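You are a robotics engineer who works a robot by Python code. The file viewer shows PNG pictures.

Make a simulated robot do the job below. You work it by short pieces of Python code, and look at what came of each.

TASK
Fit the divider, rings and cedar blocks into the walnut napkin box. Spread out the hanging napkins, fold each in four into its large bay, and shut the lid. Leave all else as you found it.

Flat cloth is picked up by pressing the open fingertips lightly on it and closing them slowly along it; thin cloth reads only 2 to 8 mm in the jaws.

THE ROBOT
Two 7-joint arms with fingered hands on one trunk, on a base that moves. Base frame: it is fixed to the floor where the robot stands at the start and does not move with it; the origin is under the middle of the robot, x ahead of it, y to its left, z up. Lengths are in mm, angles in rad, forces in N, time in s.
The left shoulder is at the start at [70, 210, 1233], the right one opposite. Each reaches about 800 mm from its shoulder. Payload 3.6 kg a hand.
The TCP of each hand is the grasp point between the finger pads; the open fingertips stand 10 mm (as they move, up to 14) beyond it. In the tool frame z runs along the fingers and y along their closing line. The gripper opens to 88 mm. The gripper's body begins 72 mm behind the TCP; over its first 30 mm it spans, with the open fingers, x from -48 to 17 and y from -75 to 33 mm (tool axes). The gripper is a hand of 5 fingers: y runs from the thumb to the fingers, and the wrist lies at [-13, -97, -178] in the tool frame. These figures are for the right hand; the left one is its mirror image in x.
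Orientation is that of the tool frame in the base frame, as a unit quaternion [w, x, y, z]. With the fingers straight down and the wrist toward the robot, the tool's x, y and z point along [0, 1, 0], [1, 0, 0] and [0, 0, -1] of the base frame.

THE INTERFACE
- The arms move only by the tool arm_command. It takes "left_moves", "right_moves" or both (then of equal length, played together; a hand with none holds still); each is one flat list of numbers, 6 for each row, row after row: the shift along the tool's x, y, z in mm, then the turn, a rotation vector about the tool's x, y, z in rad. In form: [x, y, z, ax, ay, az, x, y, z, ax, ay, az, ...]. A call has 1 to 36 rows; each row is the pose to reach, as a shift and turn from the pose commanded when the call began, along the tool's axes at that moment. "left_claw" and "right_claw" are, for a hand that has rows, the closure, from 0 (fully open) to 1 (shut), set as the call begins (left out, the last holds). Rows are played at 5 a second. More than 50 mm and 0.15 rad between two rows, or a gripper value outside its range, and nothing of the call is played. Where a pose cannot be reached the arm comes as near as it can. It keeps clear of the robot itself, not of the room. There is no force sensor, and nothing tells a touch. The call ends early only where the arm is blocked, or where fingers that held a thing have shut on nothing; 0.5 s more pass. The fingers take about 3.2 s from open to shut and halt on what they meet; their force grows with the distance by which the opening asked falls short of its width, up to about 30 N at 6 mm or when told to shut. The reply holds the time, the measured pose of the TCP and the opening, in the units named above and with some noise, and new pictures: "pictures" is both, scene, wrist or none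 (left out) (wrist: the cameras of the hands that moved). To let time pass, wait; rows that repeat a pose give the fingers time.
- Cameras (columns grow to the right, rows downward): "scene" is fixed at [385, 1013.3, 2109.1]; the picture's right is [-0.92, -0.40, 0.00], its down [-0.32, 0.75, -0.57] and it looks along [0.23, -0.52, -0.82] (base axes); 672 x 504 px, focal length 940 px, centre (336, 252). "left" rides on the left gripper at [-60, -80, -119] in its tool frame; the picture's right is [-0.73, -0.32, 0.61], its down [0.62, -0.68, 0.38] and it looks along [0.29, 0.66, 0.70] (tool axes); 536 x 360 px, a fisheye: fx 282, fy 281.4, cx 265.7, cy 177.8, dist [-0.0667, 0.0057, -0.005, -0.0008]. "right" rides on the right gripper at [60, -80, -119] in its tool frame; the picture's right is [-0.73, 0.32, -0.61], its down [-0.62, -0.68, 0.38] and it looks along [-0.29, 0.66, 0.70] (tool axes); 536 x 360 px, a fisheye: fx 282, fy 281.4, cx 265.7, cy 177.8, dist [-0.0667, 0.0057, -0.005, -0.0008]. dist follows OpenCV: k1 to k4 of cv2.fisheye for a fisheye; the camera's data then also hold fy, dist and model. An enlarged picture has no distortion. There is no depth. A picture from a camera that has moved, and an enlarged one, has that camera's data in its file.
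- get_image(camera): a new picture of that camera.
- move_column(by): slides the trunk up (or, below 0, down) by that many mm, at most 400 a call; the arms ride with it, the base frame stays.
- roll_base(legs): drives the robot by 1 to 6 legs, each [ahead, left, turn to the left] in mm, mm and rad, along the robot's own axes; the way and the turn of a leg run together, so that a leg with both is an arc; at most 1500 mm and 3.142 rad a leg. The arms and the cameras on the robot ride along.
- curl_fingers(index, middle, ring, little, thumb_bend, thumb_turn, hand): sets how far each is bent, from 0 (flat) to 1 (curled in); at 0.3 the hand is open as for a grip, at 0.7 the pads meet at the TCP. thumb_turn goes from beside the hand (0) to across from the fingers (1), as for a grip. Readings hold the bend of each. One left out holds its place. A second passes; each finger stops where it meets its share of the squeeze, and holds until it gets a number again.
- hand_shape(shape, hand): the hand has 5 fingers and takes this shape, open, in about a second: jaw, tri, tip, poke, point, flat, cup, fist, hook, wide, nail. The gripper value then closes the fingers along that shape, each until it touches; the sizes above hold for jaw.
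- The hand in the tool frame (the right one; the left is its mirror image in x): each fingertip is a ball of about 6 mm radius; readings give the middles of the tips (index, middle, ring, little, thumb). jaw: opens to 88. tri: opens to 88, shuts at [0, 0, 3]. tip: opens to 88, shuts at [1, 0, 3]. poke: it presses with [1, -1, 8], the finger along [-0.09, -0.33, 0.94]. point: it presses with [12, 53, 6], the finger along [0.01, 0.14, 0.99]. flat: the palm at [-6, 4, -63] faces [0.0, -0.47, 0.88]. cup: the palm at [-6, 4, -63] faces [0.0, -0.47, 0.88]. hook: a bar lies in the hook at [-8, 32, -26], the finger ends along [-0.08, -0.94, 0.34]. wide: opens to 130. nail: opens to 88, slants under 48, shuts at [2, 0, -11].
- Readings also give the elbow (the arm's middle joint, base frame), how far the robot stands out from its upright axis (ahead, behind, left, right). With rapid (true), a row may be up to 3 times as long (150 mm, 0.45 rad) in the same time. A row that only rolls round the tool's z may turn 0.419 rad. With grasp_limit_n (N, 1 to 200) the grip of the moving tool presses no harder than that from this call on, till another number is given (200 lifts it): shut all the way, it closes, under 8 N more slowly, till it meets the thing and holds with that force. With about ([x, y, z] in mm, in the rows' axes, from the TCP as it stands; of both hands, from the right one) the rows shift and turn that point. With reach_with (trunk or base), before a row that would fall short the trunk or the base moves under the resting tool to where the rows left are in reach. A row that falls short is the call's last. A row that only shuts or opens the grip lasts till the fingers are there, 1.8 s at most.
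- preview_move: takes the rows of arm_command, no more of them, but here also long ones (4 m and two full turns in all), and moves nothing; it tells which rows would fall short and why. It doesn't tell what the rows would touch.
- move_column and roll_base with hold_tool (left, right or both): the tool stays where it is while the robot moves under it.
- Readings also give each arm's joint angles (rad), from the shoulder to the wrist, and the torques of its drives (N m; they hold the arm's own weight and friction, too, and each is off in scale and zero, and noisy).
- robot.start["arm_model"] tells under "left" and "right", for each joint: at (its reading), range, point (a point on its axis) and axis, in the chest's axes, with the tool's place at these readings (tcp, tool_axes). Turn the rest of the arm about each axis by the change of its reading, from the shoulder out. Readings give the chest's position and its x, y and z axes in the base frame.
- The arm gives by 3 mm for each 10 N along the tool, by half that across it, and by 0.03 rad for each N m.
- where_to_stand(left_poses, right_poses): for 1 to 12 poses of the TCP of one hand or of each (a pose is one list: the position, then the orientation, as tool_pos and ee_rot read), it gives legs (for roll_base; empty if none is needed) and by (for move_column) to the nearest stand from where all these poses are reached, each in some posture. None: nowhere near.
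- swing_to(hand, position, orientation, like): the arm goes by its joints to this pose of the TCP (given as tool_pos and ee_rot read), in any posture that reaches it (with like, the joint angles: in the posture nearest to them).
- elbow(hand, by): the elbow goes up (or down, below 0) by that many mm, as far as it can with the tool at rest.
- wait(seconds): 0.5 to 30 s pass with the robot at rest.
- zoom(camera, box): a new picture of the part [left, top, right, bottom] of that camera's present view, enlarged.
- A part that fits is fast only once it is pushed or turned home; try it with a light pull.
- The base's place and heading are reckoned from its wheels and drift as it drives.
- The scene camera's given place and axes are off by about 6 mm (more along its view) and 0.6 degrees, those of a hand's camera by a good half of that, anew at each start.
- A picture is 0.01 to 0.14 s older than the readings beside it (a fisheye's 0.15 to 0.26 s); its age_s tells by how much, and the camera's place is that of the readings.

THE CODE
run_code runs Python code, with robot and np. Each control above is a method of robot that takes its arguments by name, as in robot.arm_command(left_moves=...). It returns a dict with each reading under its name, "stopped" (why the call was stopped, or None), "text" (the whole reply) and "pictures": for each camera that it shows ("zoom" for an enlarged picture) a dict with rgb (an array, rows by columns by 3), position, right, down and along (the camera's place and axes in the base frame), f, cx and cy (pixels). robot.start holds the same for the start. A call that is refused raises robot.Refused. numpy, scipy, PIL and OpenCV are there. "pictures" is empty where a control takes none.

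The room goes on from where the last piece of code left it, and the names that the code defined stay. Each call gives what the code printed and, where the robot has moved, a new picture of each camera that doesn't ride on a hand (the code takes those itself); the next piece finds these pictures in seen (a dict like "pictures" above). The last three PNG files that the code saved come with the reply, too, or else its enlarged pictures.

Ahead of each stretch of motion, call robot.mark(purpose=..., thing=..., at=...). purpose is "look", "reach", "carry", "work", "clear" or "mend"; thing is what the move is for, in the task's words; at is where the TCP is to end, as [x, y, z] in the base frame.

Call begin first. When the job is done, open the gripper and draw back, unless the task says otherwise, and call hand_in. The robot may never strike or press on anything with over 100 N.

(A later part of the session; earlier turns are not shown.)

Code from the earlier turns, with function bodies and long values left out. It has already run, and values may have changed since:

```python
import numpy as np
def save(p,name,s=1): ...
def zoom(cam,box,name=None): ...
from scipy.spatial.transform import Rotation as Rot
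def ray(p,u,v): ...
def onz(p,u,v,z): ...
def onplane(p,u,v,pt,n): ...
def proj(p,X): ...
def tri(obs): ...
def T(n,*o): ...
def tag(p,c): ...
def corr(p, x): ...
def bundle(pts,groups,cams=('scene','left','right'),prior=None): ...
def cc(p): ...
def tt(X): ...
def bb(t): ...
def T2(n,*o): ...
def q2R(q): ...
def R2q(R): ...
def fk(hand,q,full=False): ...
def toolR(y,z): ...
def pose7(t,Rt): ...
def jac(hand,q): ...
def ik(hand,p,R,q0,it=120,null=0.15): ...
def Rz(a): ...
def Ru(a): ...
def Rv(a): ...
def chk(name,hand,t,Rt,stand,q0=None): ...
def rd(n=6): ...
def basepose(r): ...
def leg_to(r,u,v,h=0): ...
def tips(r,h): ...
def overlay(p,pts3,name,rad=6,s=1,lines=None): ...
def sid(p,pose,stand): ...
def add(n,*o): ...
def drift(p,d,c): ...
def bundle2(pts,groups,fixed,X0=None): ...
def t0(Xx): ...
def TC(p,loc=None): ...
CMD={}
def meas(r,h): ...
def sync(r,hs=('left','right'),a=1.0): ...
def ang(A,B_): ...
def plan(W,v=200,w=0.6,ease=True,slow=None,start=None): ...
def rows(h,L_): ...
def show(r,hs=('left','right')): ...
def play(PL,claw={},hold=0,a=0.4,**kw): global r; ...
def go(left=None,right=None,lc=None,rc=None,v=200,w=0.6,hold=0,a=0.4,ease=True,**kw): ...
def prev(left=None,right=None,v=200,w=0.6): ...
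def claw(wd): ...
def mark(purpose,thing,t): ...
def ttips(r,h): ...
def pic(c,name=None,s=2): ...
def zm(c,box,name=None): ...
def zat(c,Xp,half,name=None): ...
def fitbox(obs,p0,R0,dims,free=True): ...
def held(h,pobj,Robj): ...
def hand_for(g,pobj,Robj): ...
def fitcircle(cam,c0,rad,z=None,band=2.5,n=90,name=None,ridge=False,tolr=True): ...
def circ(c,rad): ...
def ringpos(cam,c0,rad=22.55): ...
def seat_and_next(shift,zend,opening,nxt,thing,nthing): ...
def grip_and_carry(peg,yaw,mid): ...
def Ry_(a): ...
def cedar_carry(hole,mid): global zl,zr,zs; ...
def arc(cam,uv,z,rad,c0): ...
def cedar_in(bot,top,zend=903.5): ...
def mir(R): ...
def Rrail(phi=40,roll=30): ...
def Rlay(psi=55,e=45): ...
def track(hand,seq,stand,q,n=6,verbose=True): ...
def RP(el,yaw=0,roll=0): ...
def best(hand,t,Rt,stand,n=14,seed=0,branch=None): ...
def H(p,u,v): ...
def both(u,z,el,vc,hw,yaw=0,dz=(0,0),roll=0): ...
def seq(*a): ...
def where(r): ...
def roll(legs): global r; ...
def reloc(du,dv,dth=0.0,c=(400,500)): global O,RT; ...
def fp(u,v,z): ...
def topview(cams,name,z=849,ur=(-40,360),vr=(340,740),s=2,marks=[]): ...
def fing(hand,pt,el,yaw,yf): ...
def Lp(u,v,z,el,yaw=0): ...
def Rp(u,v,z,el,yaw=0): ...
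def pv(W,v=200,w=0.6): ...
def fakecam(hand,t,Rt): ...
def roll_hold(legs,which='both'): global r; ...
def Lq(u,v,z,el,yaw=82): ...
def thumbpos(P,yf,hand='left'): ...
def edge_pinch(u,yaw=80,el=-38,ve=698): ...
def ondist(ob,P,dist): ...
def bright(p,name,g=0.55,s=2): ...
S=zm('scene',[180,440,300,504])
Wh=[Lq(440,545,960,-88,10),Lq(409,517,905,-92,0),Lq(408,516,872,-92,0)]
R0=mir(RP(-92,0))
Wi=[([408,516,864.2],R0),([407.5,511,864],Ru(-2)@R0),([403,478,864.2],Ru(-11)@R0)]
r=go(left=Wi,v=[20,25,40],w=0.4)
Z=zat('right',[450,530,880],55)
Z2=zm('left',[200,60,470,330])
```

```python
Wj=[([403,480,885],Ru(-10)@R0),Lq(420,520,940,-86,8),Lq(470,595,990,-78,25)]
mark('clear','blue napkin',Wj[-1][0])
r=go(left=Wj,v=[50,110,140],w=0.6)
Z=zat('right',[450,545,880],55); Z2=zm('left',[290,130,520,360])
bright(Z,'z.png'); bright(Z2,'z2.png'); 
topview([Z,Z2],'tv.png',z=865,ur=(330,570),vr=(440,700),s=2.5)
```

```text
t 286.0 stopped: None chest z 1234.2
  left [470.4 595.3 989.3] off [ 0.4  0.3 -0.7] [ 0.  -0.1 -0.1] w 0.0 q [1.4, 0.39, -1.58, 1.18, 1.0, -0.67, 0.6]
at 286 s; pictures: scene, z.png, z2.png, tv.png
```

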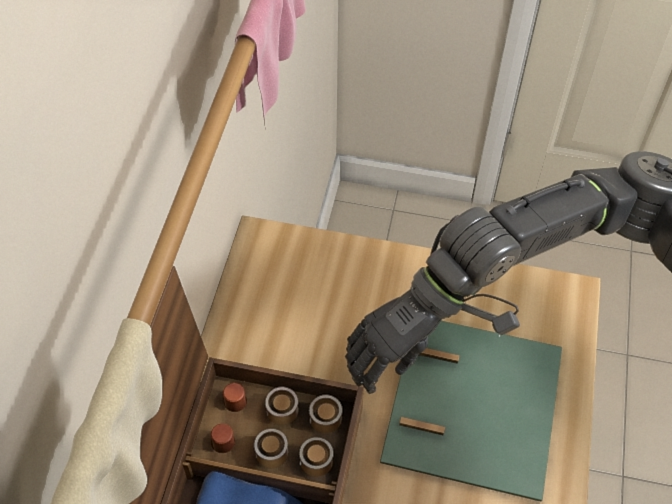

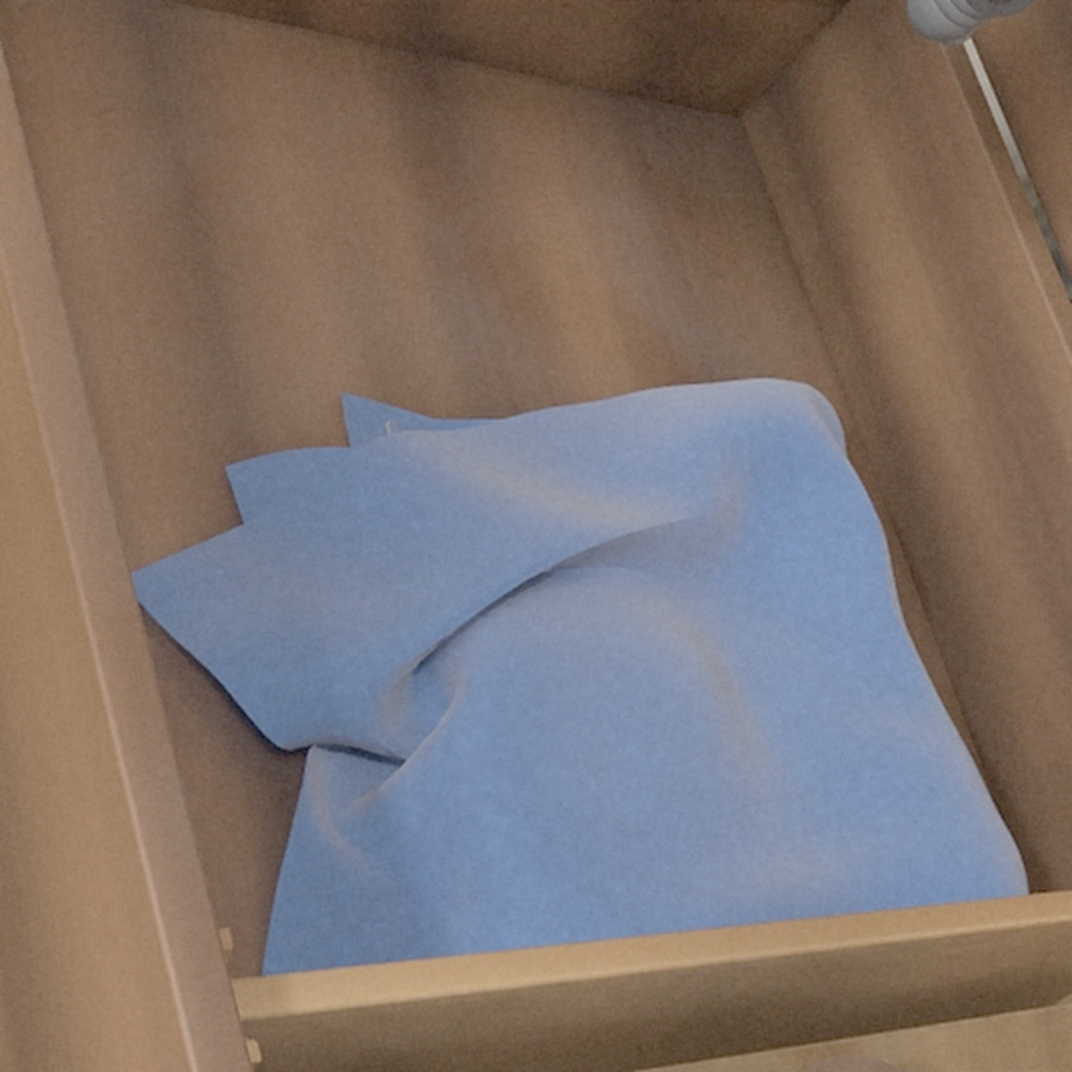

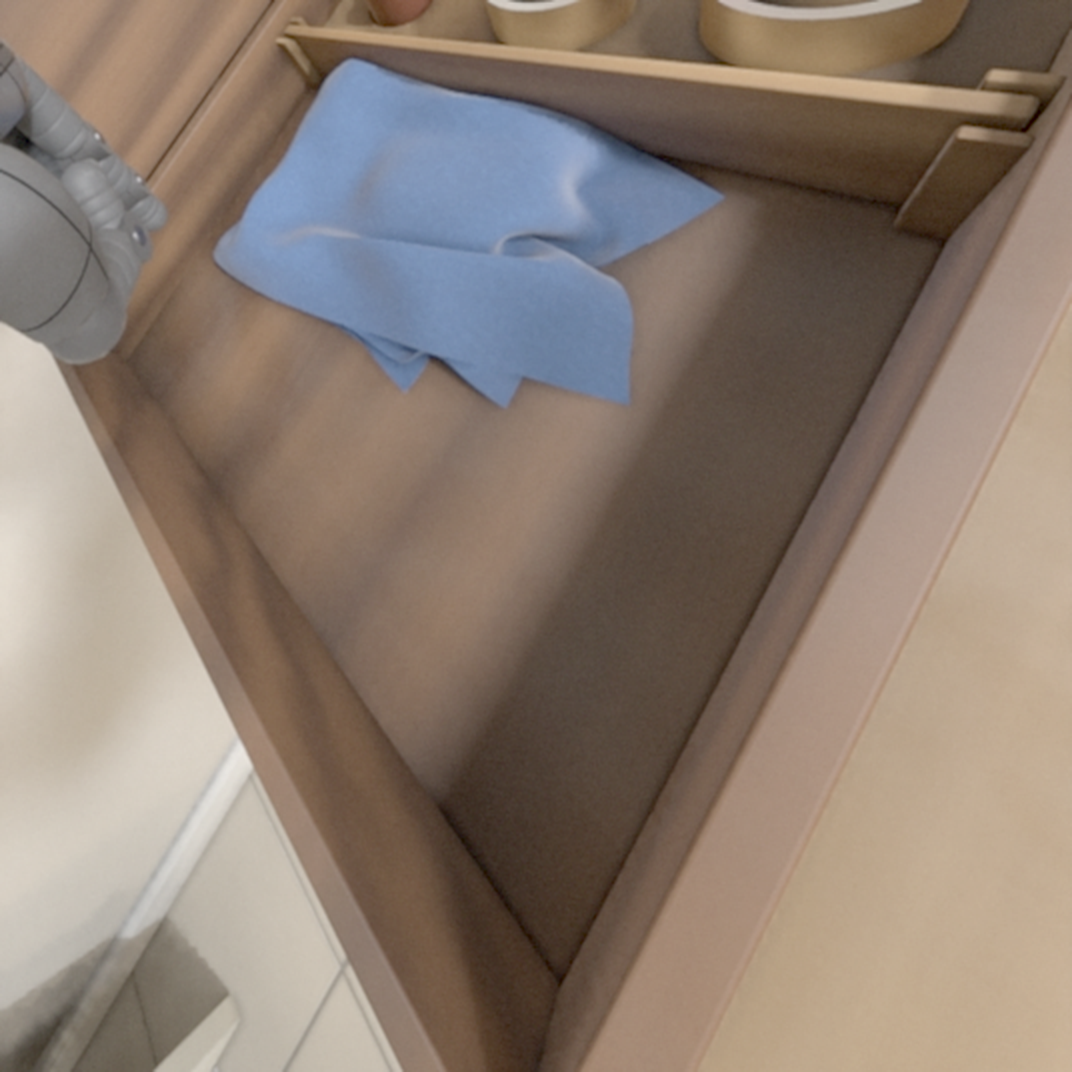

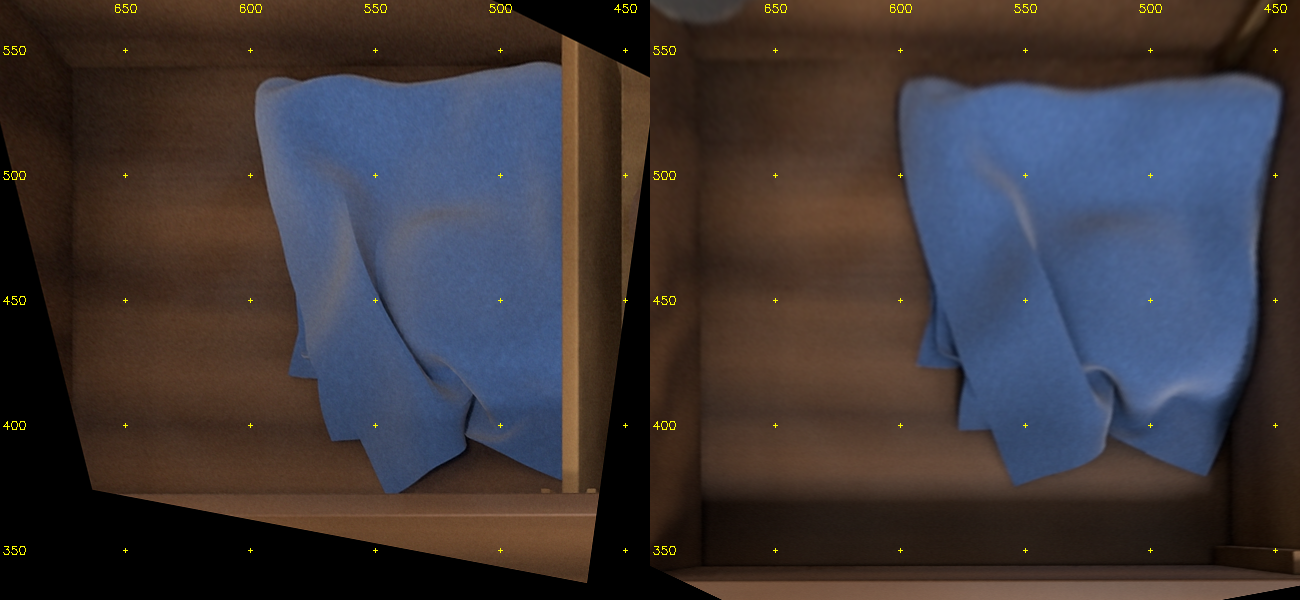

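```python
def spread_pose(idx,yaw,el,op):
    R_=mir(RP(el,yaw)); yf=op/2+6
    return (np.array(idx,float)-R_@np.array([-4.7,yf,3.2 if op<70 else 2.2]),R_)
P0=spread_pose([400,492,862.5],76,-86.5,37); P1=spread_pose([400,492,862.5],80,-88.5,87)
for P,op in ((P0,37),(P1,87)): print(P[0],P[0]+P[1]@[0,-op/2-7,2.2 if op<70 else 1],P[0]+P[1]@[9,op/2+6,3])
Wk=[(P0[0]+[8,20,80],mir(RP(-84,62))),(P0[0]+[0,0,30],P0[1]),P0]
print(pv({'left':Wk+[P1]}))
```

```text
[398.6 517.1 864.2] [392.5 541.6 860.4] [413.3 495.3 862.7]
[396.  541.6 863.4] [387.3 591.3 861.1] [413.5 494.4 861.7]
(12, ['every row is in reach'])
at 286 s; pictures: scene
```

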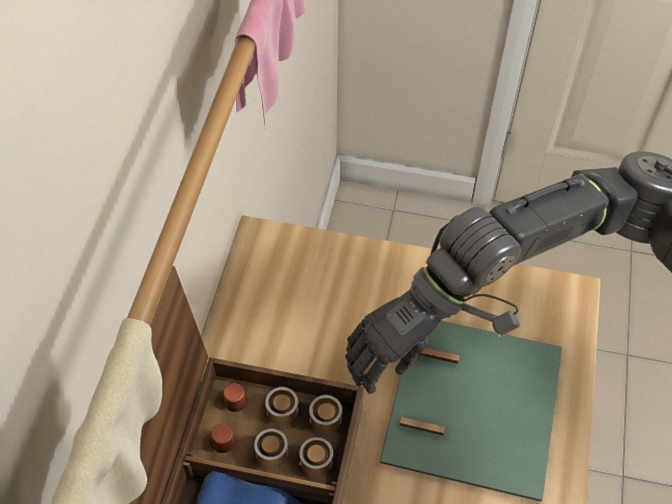

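```python
mark('mend','blue napkin',P0[0])
r=robot.hand_shape(shape='jaw',hand='left')
P0=spread_pose([400,492,862.8],76,-87,37)
Wk=[(P0[0]+[20,30,85],mir(RP(-84,58))),(P0[0]+[0,0,32],P0[1]),(P0[0]+[0,0,5],P0[1]),P0]
r=go(left=Wk,lc=claw(39),v=[100,70,45,20],w=0.5)
print(ttips(r,'left'))
Z=zat('right',[430,530,880],50); Z2=zm('left',[220,130,450,360])
bright(Z,'z.png',s=1); bright(Z2,'z2.png',s=1)
```

```text
t 290.7 stopped: None chest z 1234.6
  left [398.7 515.7 868.4] off [ 0.1 -1.3  3.7] [ 0.1 -0.  -0.1] w 39.6 q [1.17, 0.02, -1.32, 0.53, 1.79, -0.92, -1.1]
[[399.9 489.9 866.9]
 [413.5 493.8 866.8]
 [427.5 495.5 869.8]
 [440.7 497.1 880.3]
 [392.7 541.1 864.9]]
at 291 s; pictures: scene, z.png, z2.png
```

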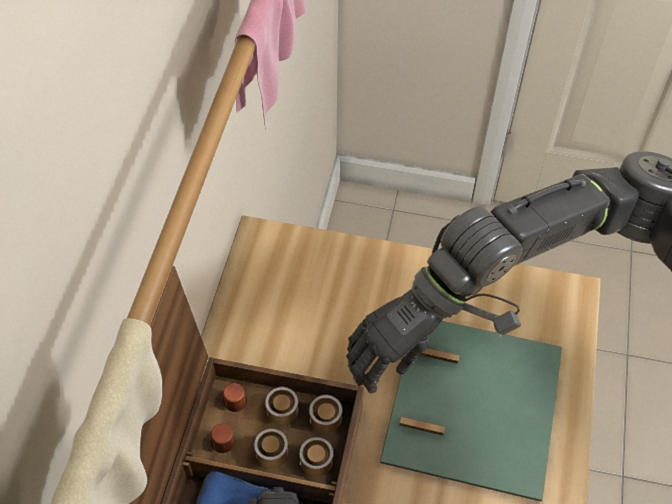

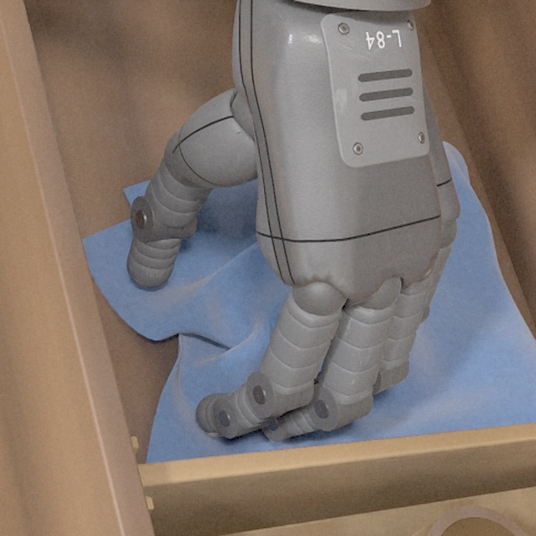

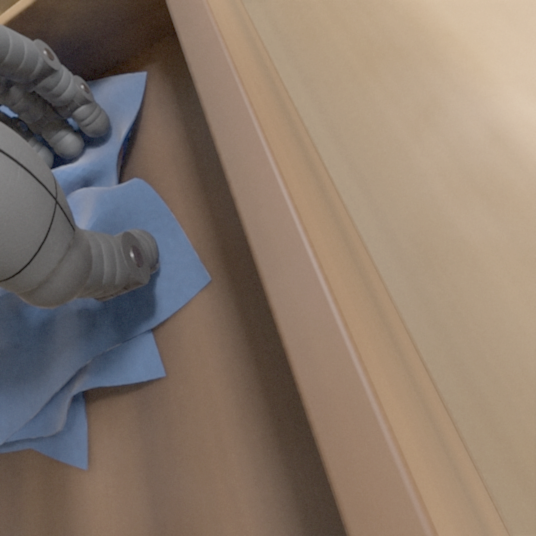

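```python
CMD['left']=(np.array(P0[0]),P0[1])
Pa=spread_pose([400,490.5,865.6],76,-83.3,39.5); Pb=spread_pose([400,490.5,865.6],80,-86.5,87)
r=play({'left':[Pa,Pa]},a=0); print(ttips(r,'left'))
n=9; rowsb=[(Pa[0]+(Pb[0]-Pa[0])*min(1,(i+1.8)/n),Rot.from_rotvec(min(1,(i+1.8)/n)*Rot.from_matrix(Pb[1]@Pa[1].T).as_rotvec()).as_matrix()@Pa[1]) for i in range(n)]
r=play({'left':rowsb},{'left':0.0},a=0)
print(ttips(r,'left'))
Z=zat('right',[430,540,880],50); Z2=zm('left',[220,130,450,360])
bright(Z,'z.png',s=2); bright(Z2,'z2.png',s=1)
```

```text
t 291.4 stopped: None chest z 1234.3
  left [398.7 515.9 870.2] off [ 0.4 -0.9  4.4] [ 0.4  0.3 -0. ] w 39.2 q [1.14, 0.05, -1.29, 0.58, 1.81, -0.9, -1.13]
[[399.9 490.  870.2]
 [413.6 493.9 870. ]
 [427.5 495.9 873. ]
 [440.6 498.  883.6]
 [392.4 541.8 864.2]]
t 293.8 stopped: None chest z 1234.3
  left [396.1 539.4 867.5] off [ 0.1 -0.7  2.7] [0.6 0.3 0.1] w 81.2 q [1.16, 0.06, -1.29, 0.53, 1.81, -1.0, -1.2]
[[400.3 490.7 868.9]
 [413.8 491.4 866.2]
 [426.8 495.2 869.5]
 [439.1 500.3 885.8]
 [384.6 584.  862.8]]
at 294 s; pictures: scene, z.png, z2.png
```

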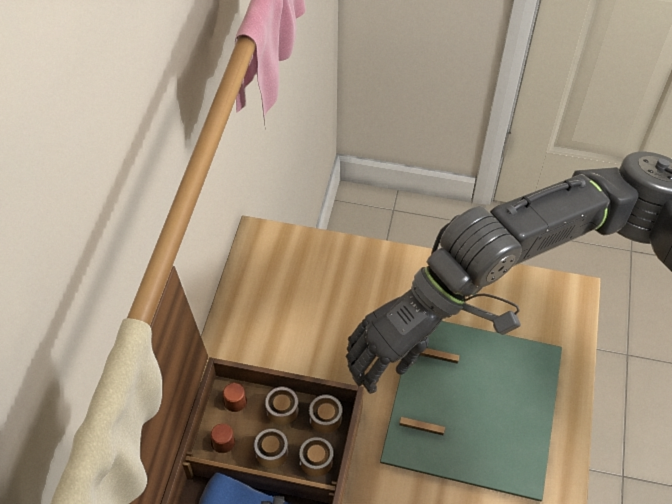

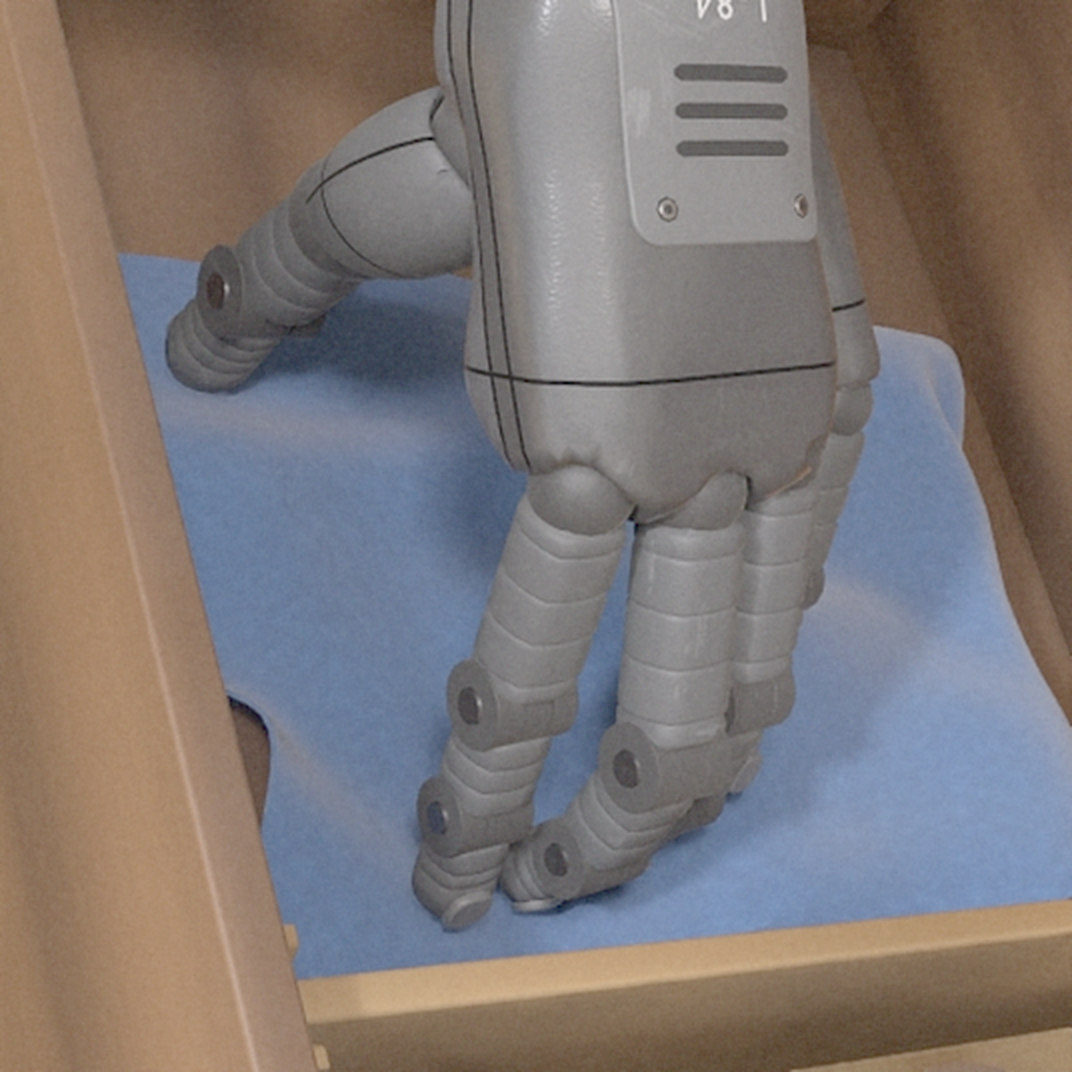

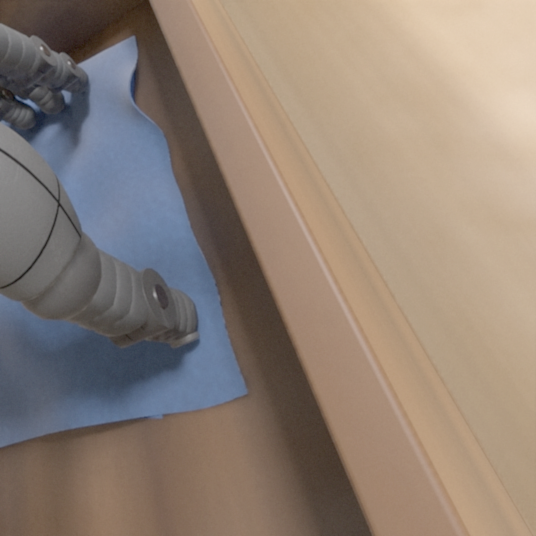

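```python
Wl=[(Pb[0]+[0,0,22],Pb[1]),Lq(425,565,945,-82,50),Lq(470,585,985,-78,25)]
mark('clear','blue napkin',Wl[-1][0])
r=go(left=Wl,v=[45,110,120],w=0.65)
Z=zat('right',[450,545,880],55); Z2=zm('left',[290,130,520,360])
bright(Z,'z.png'); bright(Z2,'z2.png'); 
topview([Z,Z2],'tv.png',z=860,ur=(330,570),vr=(440,700),s=2.5)
```

```text
t 297.8 stopped: None chest z 1234.8
  left [469.8 584.5 984.7] off [-0.2 -0.5 -0.3] [-0.1  0.1 -0.1] w 87.8 q [1.4, 0.36, -1.58, 1.17, 0.99, -0.67, 0.62]
at 298 s; pictures: scene, z.png, z2.png, tv.png
```

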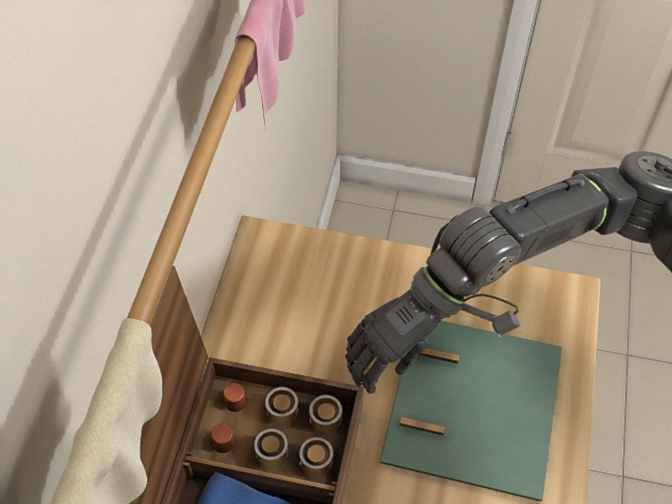

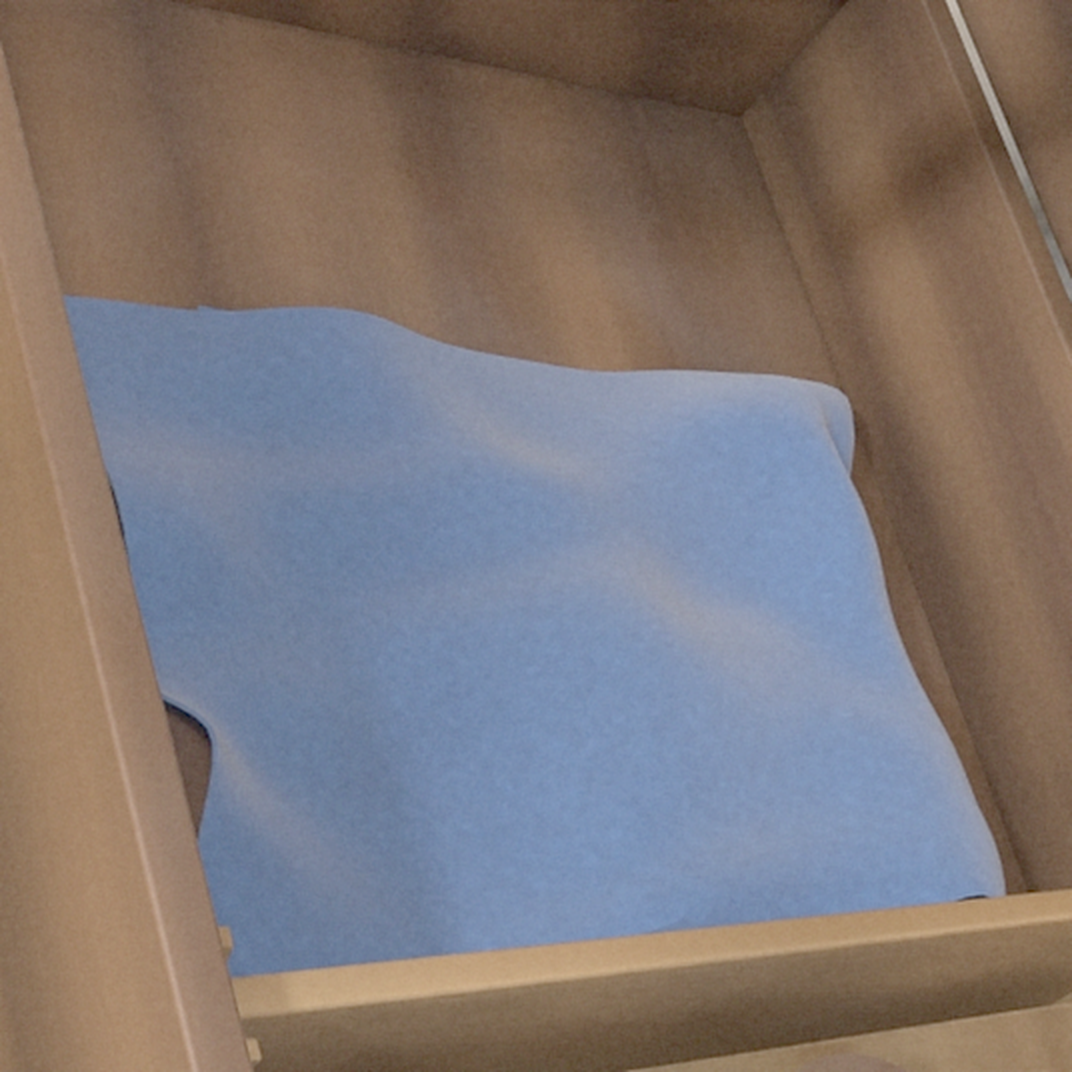

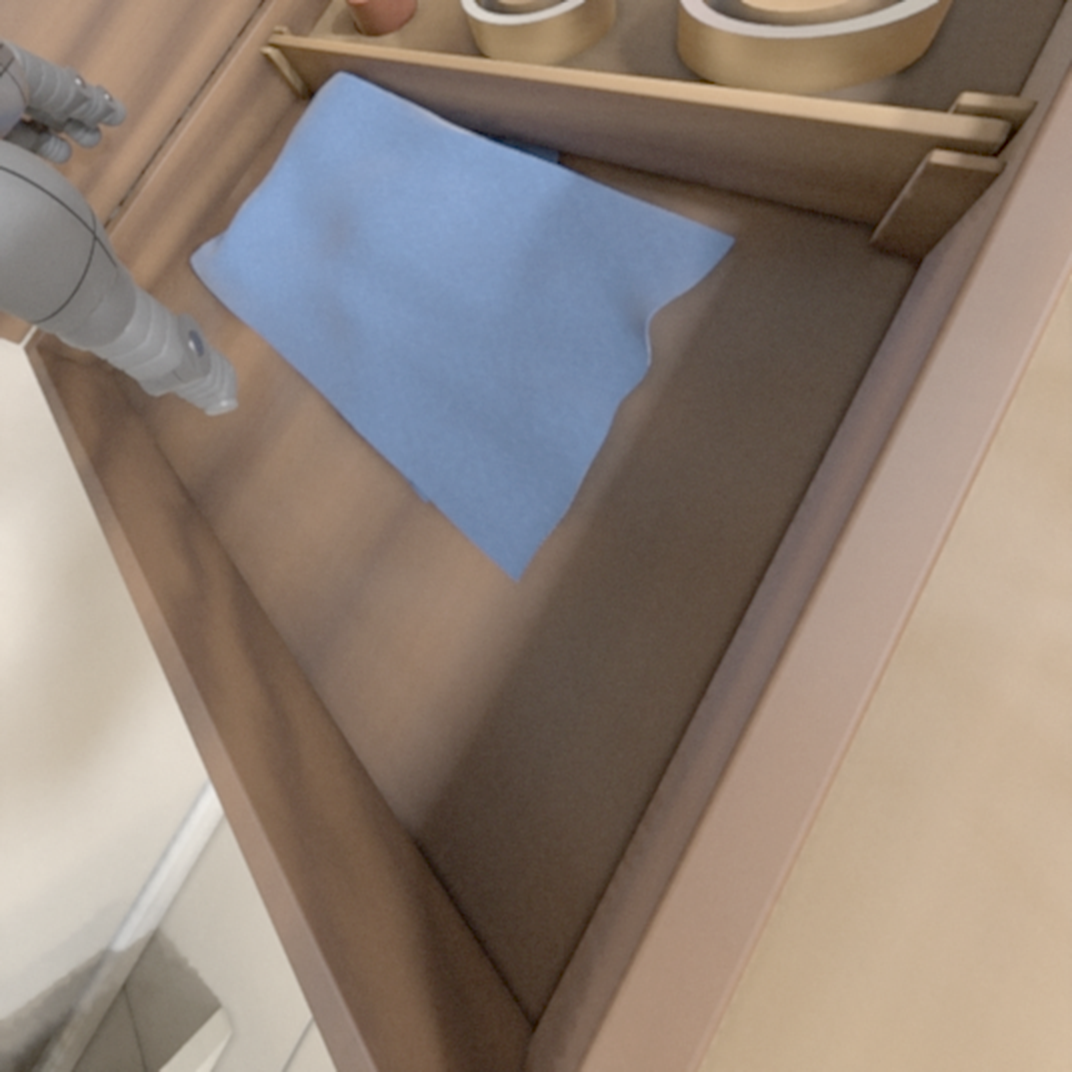

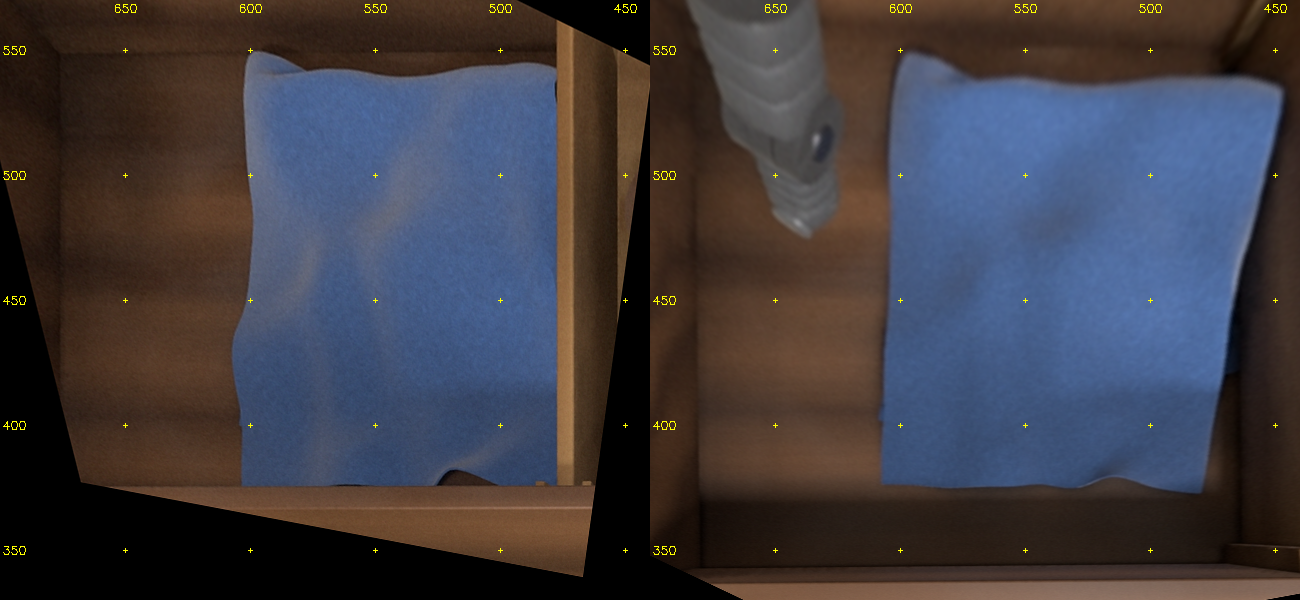

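```python
Rs=Rv(-18)@mir(RP(-89,88))
print(Rs@[0,0,-1])
def sp(idx): return (np.array(idx,float)-Rs@np.array([-5,49.3,2.]),Rs)
Pa=sp([385,492,862.2]); Pb=sp([415,491,862.2])
for P in (Pa,Pb): print(P[0],[np.round(P[0]+P[1]@x,1) for x in ([0,-50,1],[9,50,3],[23,50,0],[-20,-57,-60],[-60,-80,-119])])
Wm=[(Pa[0]+[25,15,85],Rv(-8)@mir(RP(-85,66))),(Pa[0]+[0,0,30],Rs),(Pa[0]+[0,0,5],Rs),Pa]
print(pv({'left':Wm+[Pb]}))
```

```text
[-0.3  0.   1. ]
[387.8 541.5 864.3] [array([386.7, 591.4, 862. ]), array([398.6, 491.8, 865.6]), array([411. , 492.3, 872.8]), array([348.6, 598.8, 913.6]), array([291.7, 621.4, 956.7])]
[417.8 540.5 864.3] [array([416.7, 590.4, 862. ]), array([428.6, 490.8, 865.6]), array([441. , 491.3, 872.8]), array([378.6, 597.8, 913.6]), array([321.7, 620.4, 956.7])]
(15, ['every row is in reach'])
at 298 s; pictures: scene
```

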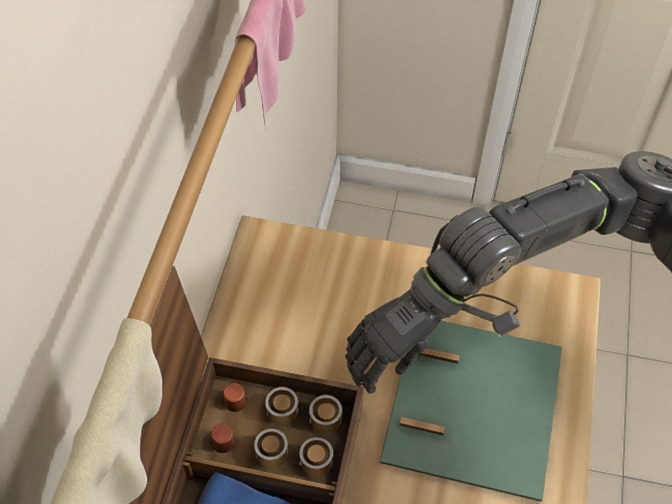

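```python
Rs=Rv(-18)@mir(RP(-88.4,88))
Pa=sp([385.5,492,862.2]); Pb=sp([415,491,862.2])
Wm=[(Pa[0]+[25,15,85],Rv(-8)@mir(RP(-85,66))),(Pa[0]+[0,0,30],Rs),(Pa[0]+[0,0,5],Rs),Pa]
mark('mend','blue napkin',Pb[0])
r=go(left=Wm,v=[100,80,50,20],w=0.6,a=0); print(ttips(r,'left'))
r=go(left=[Pb],v=28,a=0); print(ttips(r,'left'))
Z=zat('right',[450,545,880],55); Z2=zm('left',[200,60,470,330])
bright(Z,'z.png'); bright(Z2,'z2.png',s=1); 
```

```text
t 301.7 stopped: None chest z 1234.7
  left [388.  540.5 865.8] off [-0.4 -1.   2. ] [0.2 0.  0.3] w 87.8 q [1.16, 0.28, -1.5, 1.03, 1.69, -0.67, -1.13]
[[385.6 491.7 865.1]
 [399.3 490.5 866.7]
 [411.  492.5 874. ]
 [418.2 495.4 893.6]
 [387.9 591.  863.2]]
t 303.7 stopped: None chest z 1234.7
  left [417.  539.8 866.2] off [-0.9 -0.6  2.4] [0.3 0.1 0.3] w 86.7 q [1.16, 0.16, -1.42, 0.76, 1.77, -0.75, -1.33]
[[414.6 491.  865.4]
 [428.4 489.9 867. ]
 [440.  491.8 874.3]
 [447.2 494.7 893.9]
 [416.  590.6 864.1]]
at 304 s; pictures: scene, z.png, z2.png
```

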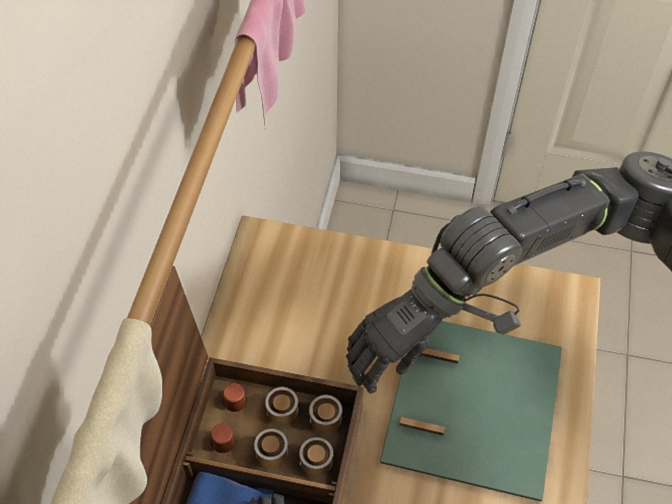

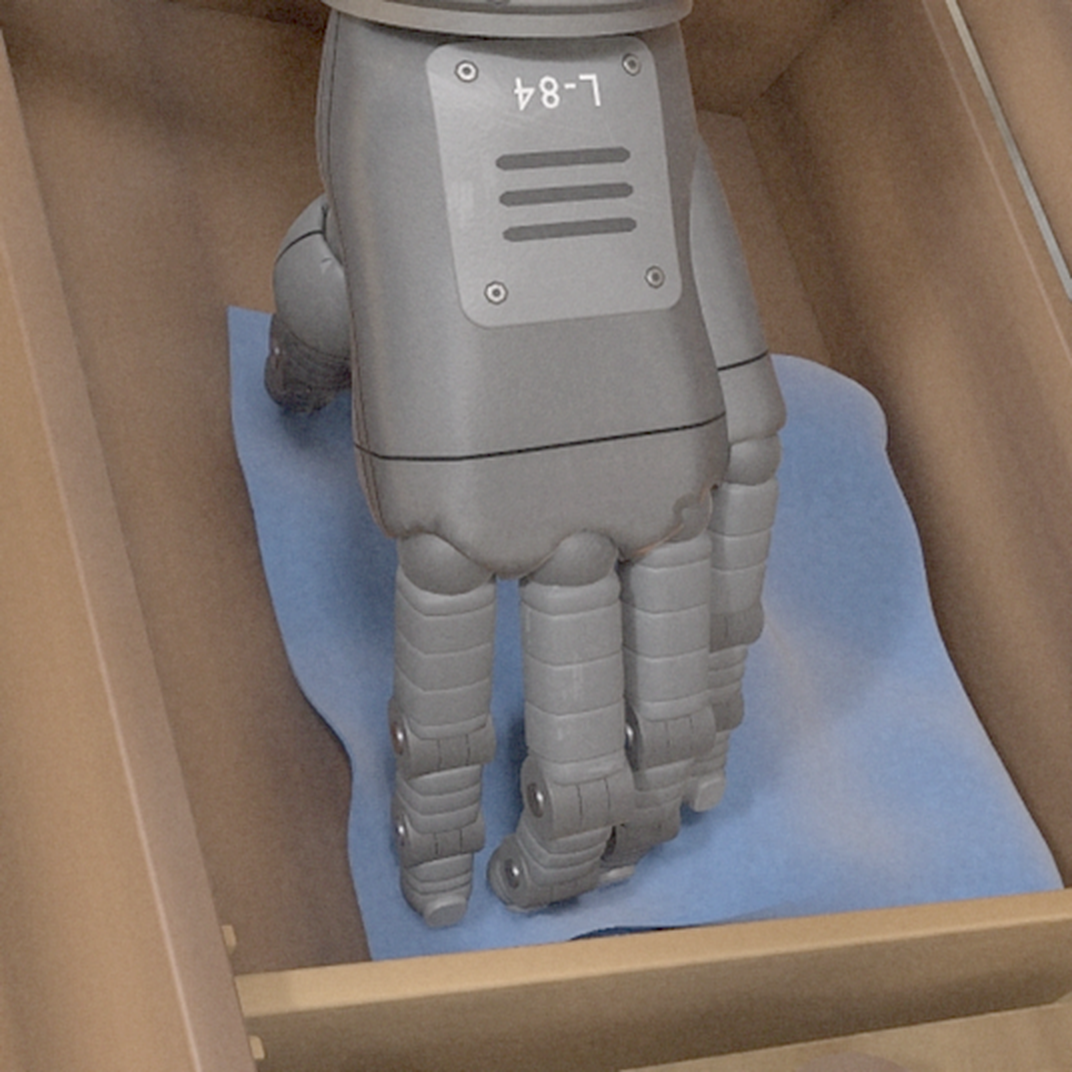

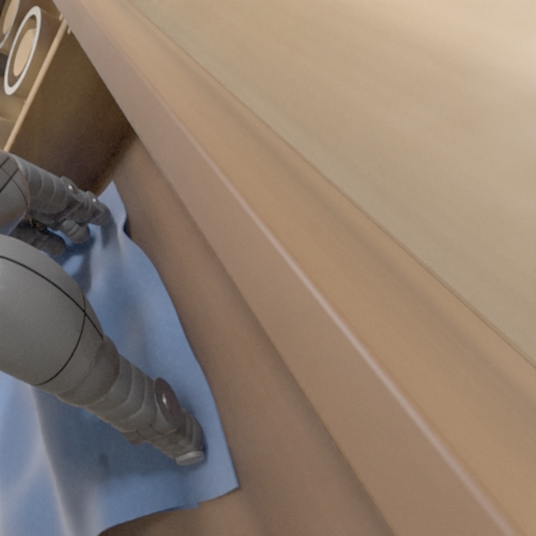

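```python
for zc in (1233,1150,1100):
  for el in (38,30,22):
    for yw in (0,12):
        out=[]
        for hand,vv in (('left',772),('right',550)):
            R_=RP(el,yw); R_=mir(R_) if hand=='left' else R_
            q,err,m,e=best(hand,[488,vv,1292],R_,(-234,661,0,zc),n=8)
            out.append(f'{hand} err {err:.1f} m {m:.2f} q {np.round(q,2).tolist()} elz {e[2]+zc:.0f}')
        print(zc,el,yw,out[1])
```

```text
1233 38 0 right err 0.0 m 0.14 q [1.11, -0.1, -0.22, 0.5, 0.2, 1.28, -0.2] elz 1124
1233 38 12 right err 0.0 m 0.12 q [1.13, -0.14, 0.05, 0.45, -0.13, 1.3, 0.11] elz 1131
1233 30 0 right err 0.0 m 0.43 q [0.99, 0.03, -0.47, 0.87, 0.56, 0.99, -0.4] elz 1085
1233 30 12 right err 0.0 m 0.42 q [1.01, 0.09, -0.53, 0.85, 0.55, 0.99, -0.14] elz 1091
1233 22 0 right err 0.0 m 0.54 q [0.95, 0.14, -0.6, 1.09, 0.91, 0.81, -0.64] elz 1075
1233 22 12 right err 0.0 m 0.62 q [0.98, 0.22, -0.67, 1.08, 0.87, 0.8, -0.35] elz 1084
1150 38 0 right err 0.0 m 0.34 q [1.19, -0.01, -0.46, 0.7, 0.52, 1.07, -0.33] elz 1060
1150 38 12 right err 0.0 m 0.36 q [1.18, -0.04, -0.29, 0.67, 0.26, 1.05, -0.0] elz 1059
1150 30 0 right err 0.0 m 0.51 q [1.13, 0.11, -0.61, 0.97, 0.86, 0.86, -0.56] elz 1040
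1150 30 12 right err 0.0 m 0.56 q [1.15, 0.17, -0.67, 0.95, 0.83, 0.86, -0.28] elz 1047
1150 22 0 right err 0.0 m 0.60 q [1.17, 0.26, -0.84, 1.15, 1.36, 0.81, -0.87] elz 1051
1150 22 12 right err 0.0 m 0.66 q [1.19, 0.31, -0.86, 1.14, 1.25, 0.75, -0.54] elz 1056
1100 38 0 right err 0.0 m 0.40 q [1.26, -0.0, -0.46, 0.72, 0.56, 0.98, -0.36] elz 1033
1100 38 12 right err 0.0 m 0.42 q [1.29, 0.04, -0.52, 0.69, 0.56, 0.99, -0.1] elz 1039
1100 30 0 right err 0.0 m 0.52 q [1.3, 0.2, -0.85, 0.97, 1.21, 0.89, -0.69] elz 1036
1100 30 12 right err 0.0 m 0.57 q [1.24, 0.17, -0.67, 0.96, 0.89, 0.78, -0.32] elz 1023
1100 22 0 right err 0.0 m 0.66 q [1.27, 0.26, -0.84, 1.15, 1.46, 0.76, -0.94] elz 1030
1100 22 12 right err 0.0 m 0.71 q [1.28, 0.31, -0.86, 1.13, 1.34, 0.68, -0.6] elz 1034
at 304 s; pictures: none, as the robot has not moved
```

```python
for zc in (1233,1150):
  for el in (36,32,28):
    for hand,vv,yws in (('left',772,(0,)),('right',550,(8,16))):
        for yw in yws:
            R_=RP(el,yw); R_=mir(R_) if hand=='left' else R_
            q,err,m,e=best(hand,[488,vv,1292],R_,(-230.7,548.4,0,zc),n=8)
            print(zc,el,hand,yw,f'err {err:.1f} m {m:.2f} q {np.round(q,2).tolist()} elz {e[2]+zc:.0f}')
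print(r['left_joint angles'],r['right_joint angles'])
```

```text
1233 36 left 0 err 0.0 m 0.30 q [0.99, 0.11, -0.16, 0.74, 0.21, 1.12, -0.03] elz 1092
1233 36 right 8 err 11.8 m 0.02 q [1.28, -0.17, -1.13, 0.33, -2.02, -1.4, 2.81] elz 1160
1233 36 right 16 err 11.3 m 0.01 q [1.29, -0.3, 0.11, 0.13, -0.19, 1.41, -0.01] elz 1179
1233 32 left 0 err 0.0 m 0.45 q [0.93, 0.12, -0.14, 0.89, 0.21, 0.97, -0.04] elz 1074
1233 32 right 8 err 0.0 m 0.19 q [1.17, -0.21, -0.57, 0.43, 0.55, 1.22, -0.3] elz 1141
1233 32 right 16 err 0.0 m 0.20 q [1.19, -0.18, -0.61, 0.42, 0.54, 1.21, -0.14] elz 1143
1233 28 left 0 err 0.0 m 0.54 q [0.91, 0.25, -0.38, 1.01, 0.56, 0.88, -0.22] elz 1072
1233 28 right 8 err 0.0 m 0.29 q [1.15, -0.07, -0.89, 0.68, 0.97, 1.12, -0.49] elz 1127
1233 28 right 16 err 0.0 m 0.33 q [1.13, -0.07, -0.77, 0.67, 0.76, 1.06, -0.27] elz 1121
1150 36 left 0 err 0.0 m 0.51 q [1.07, 0.11, -0.12, 0.88, 0.18, 0.9, -0.03] elz 1030
1150 36 right 8 err 0.0 m 0.19 q [1.36, -0.21, -0.71, 0.36, 0.74, 1.21, -0.32] elz 1109
1150 36 right 16 err 0.0 m 0.21 q [1.37, -0.19, -0.74, 0.34, 0.73, 1.21, -0.14] elz 1112
1150 32 left 0 err 0.0 m 0.60 q [1.06, 0.25, -0.37, 1.0, 0.57, 0.82, -0.23] elz 1027
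1150 32 right 8 err 0.0 m 0.32 q [1.31, -0.08, -0.92, 0.64, 1.04, 1.08, -0.49] elz 1089
1150 32 right 16 err 0.0 m 0.34 q [1.32, -0.06, -0.93, 0.64, 1.0, 1.07, -0.31] elz 1090
1150 28 left 0 err 0.0 m 0.66 q [1.02, 0.26, -0.35, 1.1, 0.62, 0.69, -0.28] elz 1018
1150 28 right 8 err 0.0 m 0.40 q [1.31, -0.0, -1.02, 0.8, 1.24, 1.02, -0.62] elz 1085
1150 28 right 16 err 0.0 m 0.42 q [1.32, 0.03, -1.04, 0.8, 1.2, 0.99, -0.44] elz 1088
[1.157, 0.161, -1.419, 0.761, 1.773, -0.754, -1.326] [1.11, 1.007, -0.915, 1.962, 1.381, -1.073, 0.072]
at 304 s; pictures: none, as the robot has not moved
```

```python
Wl=[(Pb[0]+[0,0,25],Pb[1]),Lq(428,575,960,-82,58),Lq(440,640,1035,-62,25)]
mark('clear','blue napkin',Wl[-1][0])
r=go(left=Wl,lc=claw(46),v=[45,120,150],w=0.7)
Z=zat('right',[450,545,880],55); Lc=pic('left')
bright(Z,'z.png'); bright(Lc,'l.png')
topview([Z,Lc],'tv.png',z=860,ur=(330,570),vr=(440,700),s=2.5)
```

```text
t 306.3 stopped: stopped in row 7 (left hand): the held thing left the tool; the commanded pose is now the measured one chest z 1233.8
  left [419.1 543.1 901.3] off [ -20.9  -96.9 -133.7] [ 30.4   1.5 -55. ] w 44.9 q [1.23, 0.22, -1.46, 0.88, 1.78, -0.77, -1.18]
time_s: 306.3
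left_tool_pos: [616.5, 692.6, 901.3]
left_ee_rot: [0.006, 0.98, 0.145, 0.14]
left_gripper_width: 44.9
left_shape: jaw
left_bend: [0.49, 0.49, 0.49, 0.49, 0.5, 1.0]
left_fingertips: [[-5.0, 28.8, 3.5], [8.5, 29.2, 3.1], [22.7, 28.4, -0.3], [36.3, 30.6, -11.7], [0.3, -29.7, 1.8]]
left_joint angles: [1.229, 0.223, -1.459, 0.876, 1.785, -0.768, -1.176]
left_joint torques: [24.87, -1.0, 6.97, 0.96, 0.38, 0.33, 0.03]
left_elbow: [279.0, 882.0, 1135.0]
right_tool_pos: [535.6, 507.3, 1099.8]
right_ee_rot: [0.025, 0.281, 0.956, 0.085]
right_gripper_width: 33.0
right_shape: jaw
right_bend:
at 306 s; pictures: scene, z.png, l.png, tv.png
```

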